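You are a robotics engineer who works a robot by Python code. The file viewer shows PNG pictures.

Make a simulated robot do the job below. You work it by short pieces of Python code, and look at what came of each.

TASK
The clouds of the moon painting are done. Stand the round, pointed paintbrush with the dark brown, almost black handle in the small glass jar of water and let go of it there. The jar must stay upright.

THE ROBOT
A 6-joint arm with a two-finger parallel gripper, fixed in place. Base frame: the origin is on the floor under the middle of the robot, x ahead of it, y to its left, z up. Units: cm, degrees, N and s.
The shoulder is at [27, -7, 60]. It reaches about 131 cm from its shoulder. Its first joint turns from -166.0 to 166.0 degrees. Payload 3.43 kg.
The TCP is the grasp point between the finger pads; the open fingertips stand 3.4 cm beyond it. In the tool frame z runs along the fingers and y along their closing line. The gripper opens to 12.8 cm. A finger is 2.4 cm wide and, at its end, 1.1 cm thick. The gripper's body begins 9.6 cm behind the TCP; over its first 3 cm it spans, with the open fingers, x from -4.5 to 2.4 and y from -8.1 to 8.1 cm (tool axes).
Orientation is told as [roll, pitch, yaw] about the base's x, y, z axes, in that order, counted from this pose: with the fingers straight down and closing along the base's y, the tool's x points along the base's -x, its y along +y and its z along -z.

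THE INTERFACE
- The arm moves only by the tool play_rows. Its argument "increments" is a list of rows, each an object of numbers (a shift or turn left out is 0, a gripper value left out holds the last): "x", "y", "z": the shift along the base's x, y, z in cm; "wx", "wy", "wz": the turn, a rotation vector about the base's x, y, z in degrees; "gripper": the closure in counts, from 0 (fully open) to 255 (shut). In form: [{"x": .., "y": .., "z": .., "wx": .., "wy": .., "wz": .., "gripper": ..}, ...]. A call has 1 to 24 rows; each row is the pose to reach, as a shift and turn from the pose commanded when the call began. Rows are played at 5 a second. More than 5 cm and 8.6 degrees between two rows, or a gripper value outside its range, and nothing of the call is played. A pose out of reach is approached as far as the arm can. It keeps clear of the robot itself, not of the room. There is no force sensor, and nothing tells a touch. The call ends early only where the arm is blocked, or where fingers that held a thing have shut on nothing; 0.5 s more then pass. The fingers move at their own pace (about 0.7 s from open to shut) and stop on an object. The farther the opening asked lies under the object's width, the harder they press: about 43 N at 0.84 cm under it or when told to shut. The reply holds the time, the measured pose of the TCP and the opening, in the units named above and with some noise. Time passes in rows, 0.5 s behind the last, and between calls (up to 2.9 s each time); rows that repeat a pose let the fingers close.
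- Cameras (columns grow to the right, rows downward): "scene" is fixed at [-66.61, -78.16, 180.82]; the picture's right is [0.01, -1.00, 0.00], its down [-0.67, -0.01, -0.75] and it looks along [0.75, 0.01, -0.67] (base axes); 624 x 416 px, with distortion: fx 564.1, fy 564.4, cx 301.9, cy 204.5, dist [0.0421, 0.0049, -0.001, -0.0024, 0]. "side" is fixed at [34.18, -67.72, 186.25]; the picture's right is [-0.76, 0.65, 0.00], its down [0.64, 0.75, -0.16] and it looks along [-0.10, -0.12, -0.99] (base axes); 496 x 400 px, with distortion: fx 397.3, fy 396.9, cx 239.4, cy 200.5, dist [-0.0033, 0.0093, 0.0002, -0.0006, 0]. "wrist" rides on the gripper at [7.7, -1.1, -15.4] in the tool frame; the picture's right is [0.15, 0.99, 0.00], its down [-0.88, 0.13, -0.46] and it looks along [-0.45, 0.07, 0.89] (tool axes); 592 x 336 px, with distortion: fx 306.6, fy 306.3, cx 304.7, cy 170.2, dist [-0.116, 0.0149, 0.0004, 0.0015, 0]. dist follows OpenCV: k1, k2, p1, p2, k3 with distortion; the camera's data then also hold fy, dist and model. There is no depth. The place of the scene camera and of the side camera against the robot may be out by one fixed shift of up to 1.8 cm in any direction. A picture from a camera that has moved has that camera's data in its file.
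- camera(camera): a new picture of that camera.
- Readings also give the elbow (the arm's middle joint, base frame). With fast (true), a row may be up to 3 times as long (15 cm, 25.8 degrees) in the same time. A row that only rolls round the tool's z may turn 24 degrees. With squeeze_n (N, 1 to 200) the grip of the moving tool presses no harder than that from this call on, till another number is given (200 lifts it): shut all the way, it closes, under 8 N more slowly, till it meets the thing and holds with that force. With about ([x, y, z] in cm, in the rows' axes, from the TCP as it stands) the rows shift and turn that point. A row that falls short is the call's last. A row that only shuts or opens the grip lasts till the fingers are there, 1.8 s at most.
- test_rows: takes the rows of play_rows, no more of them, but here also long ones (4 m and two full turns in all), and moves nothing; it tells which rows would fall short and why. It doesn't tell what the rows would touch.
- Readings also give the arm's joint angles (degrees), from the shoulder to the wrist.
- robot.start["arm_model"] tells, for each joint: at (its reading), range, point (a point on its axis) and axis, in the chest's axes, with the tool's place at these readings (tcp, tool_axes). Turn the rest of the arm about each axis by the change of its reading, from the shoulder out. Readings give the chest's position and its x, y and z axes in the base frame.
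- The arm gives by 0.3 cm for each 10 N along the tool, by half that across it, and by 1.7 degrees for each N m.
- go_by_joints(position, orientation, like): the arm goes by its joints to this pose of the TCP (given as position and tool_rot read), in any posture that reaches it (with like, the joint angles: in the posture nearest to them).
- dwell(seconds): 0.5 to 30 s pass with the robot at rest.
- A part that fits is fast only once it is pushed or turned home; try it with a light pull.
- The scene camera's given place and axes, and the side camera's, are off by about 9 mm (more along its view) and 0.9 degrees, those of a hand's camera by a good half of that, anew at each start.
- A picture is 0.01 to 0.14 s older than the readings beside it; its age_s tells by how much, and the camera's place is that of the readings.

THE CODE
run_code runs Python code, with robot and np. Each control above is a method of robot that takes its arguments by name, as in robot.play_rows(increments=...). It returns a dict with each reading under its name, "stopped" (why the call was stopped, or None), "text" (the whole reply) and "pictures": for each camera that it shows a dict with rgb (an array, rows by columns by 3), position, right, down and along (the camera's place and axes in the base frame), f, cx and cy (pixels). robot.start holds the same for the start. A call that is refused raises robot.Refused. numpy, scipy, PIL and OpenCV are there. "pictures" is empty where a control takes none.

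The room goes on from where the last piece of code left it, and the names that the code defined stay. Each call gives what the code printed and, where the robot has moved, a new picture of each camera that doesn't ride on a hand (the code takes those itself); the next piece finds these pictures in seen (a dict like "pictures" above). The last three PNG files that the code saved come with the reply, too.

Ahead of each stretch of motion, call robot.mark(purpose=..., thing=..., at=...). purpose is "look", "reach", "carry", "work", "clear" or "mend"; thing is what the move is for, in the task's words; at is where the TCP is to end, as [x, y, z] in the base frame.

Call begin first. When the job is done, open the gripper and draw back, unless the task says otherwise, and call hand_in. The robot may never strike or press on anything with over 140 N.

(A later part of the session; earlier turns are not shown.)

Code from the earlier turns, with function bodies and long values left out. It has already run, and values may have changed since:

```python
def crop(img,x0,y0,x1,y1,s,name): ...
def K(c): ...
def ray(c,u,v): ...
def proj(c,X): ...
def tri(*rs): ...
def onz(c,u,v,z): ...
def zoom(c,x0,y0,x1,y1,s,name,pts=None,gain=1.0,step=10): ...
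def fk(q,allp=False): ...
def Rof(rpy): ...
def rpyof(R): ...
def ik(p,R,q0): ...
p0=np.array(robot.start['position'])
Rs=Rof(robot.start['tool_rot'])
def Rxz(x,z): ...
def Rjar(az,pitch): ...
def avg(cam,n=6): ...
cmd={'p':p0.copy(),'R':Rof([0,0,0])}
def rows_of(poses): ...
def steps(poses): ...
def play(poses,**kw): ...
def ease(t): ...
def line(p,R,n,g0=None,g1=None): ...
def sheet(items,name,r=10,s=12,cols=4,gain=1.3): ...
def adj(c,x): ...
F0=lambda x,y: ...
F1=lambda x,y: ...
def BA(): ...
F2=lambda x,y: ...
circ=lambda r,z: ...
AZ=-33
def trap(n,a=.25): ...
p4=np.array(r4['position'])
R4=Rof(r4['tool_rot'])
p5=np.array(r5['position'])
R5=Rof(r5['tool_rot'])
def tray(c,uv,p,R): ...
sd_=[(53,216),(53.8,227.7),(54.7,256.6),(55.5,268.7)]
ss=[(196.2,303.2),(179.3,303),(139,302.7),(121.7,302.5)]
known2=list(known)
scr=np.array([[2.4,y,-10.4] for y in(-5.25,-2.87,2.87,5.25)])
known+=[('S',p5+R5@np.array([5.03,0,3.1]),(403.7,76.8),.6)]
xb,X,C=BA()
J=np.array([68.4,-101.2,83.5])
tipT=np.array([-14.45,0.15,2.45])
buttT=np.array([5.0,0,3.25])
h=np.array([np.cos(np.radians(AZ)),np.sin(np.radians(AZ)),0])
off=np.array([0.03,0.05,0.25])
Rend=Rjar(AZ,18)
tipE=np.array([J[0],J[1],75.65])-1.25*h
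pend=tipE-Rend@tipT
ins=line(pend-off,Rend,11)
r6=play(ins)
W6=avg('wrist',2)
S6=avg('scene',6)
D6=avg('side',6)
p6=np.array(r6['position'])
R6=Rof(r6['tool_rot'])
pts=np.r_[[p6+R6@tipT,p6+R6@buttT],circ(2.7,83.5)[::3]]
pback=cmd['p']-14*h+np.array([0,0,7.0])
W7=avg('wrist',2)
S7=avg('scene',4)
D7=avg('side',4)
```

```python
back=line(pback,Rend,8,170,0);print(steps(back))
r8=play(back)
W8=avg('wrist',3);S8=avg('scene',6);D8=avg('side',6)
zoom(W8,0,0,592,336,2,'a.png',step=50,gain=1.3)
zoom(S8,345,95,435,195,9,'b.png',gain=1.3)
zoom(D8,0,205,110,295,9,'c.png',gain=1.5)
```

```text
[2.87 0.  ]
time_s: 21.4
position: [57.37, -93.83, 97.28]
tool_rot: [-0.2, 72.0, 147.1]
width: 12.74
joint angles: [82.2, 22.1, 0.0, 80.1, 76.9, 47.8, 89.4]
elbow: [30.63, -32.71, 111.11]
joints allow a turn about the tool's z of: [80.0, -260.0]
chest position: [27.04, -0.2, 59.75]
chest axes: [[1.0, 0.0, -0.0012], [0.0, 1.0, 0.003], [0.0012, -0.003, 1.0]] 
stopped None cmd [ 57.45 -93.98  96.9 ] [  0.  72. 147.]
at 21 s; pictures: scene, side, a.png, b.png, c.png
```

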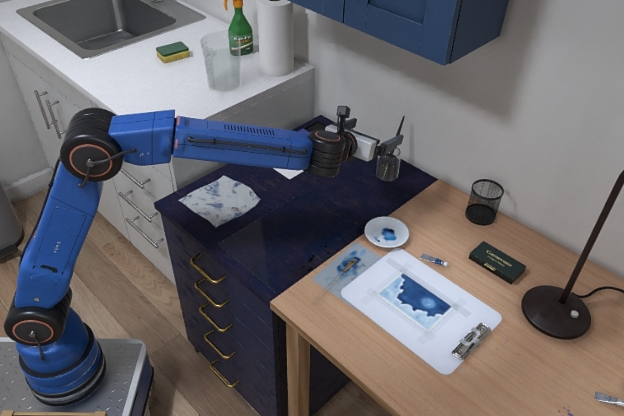

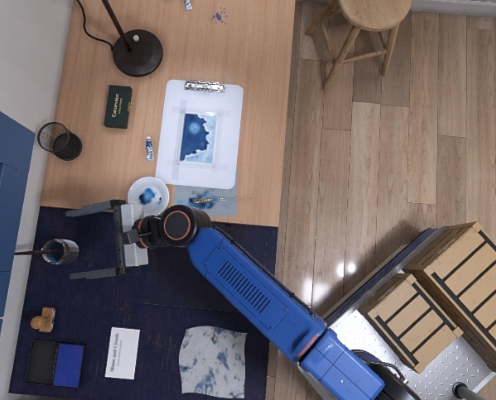

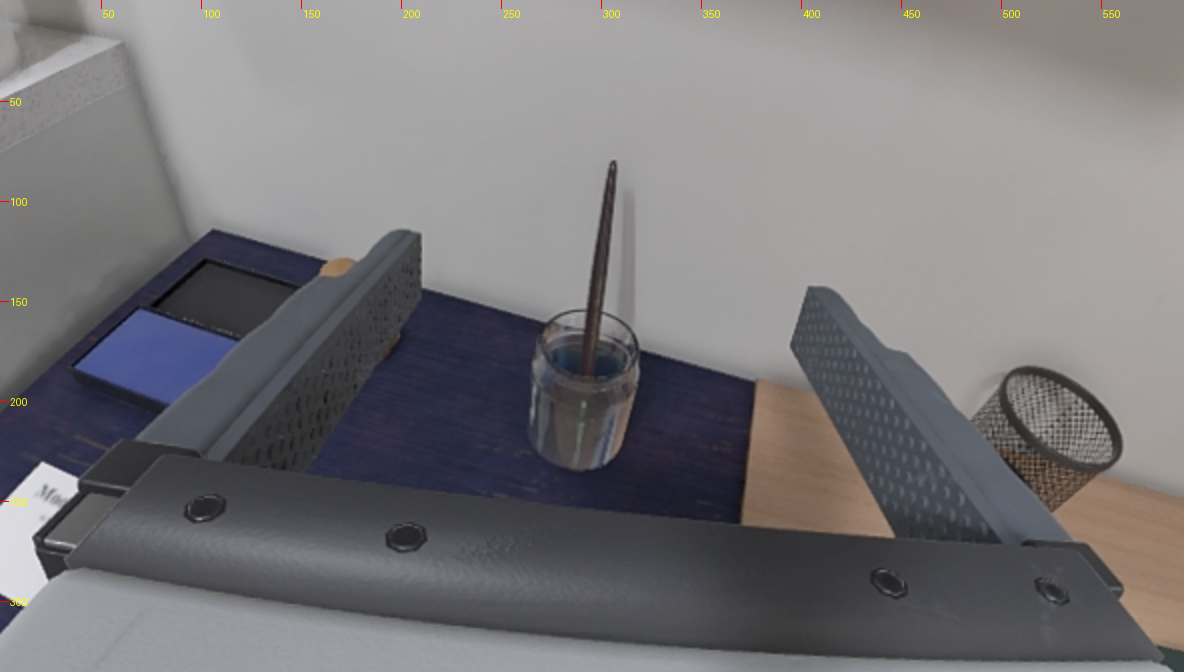

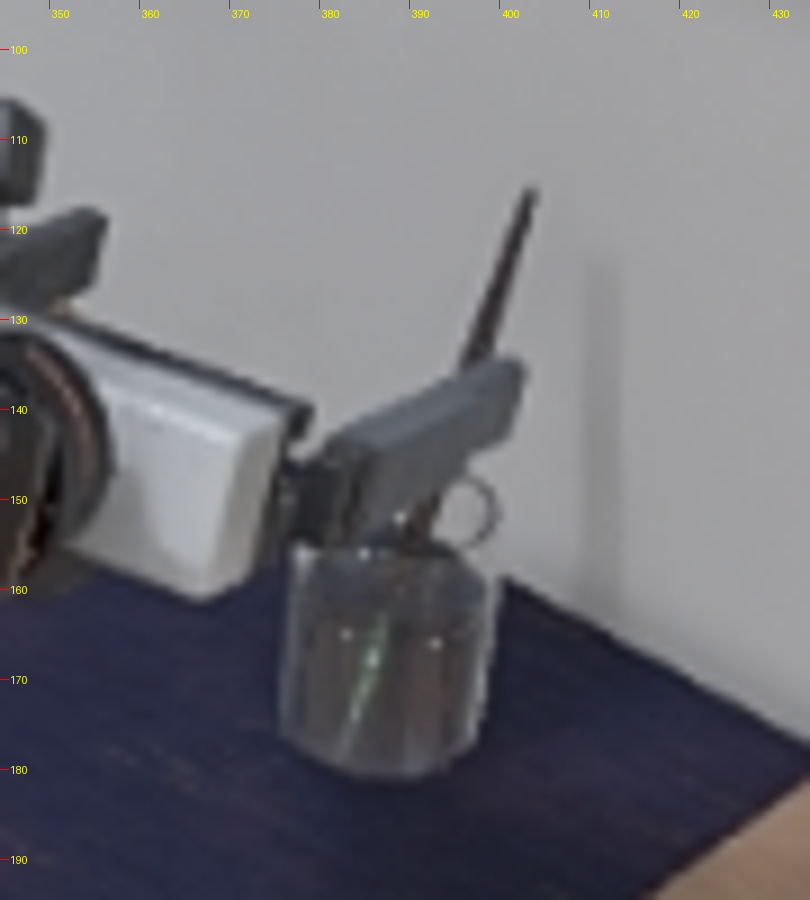

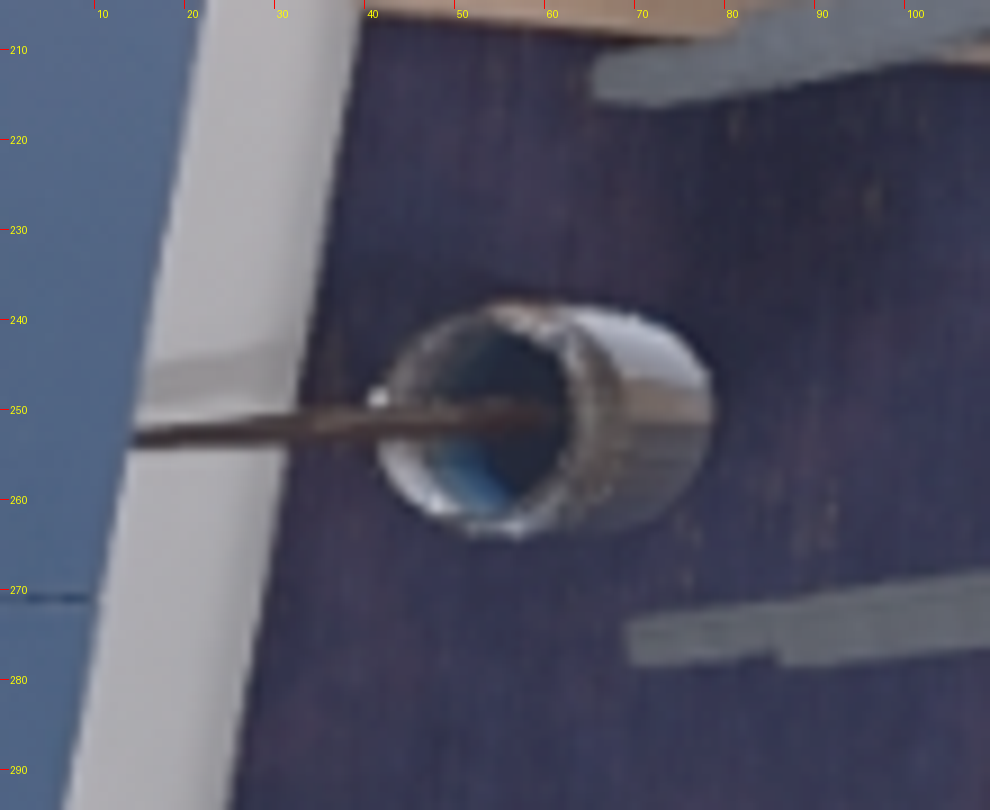

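Request:
hand_in()

```text
Handed in.
```

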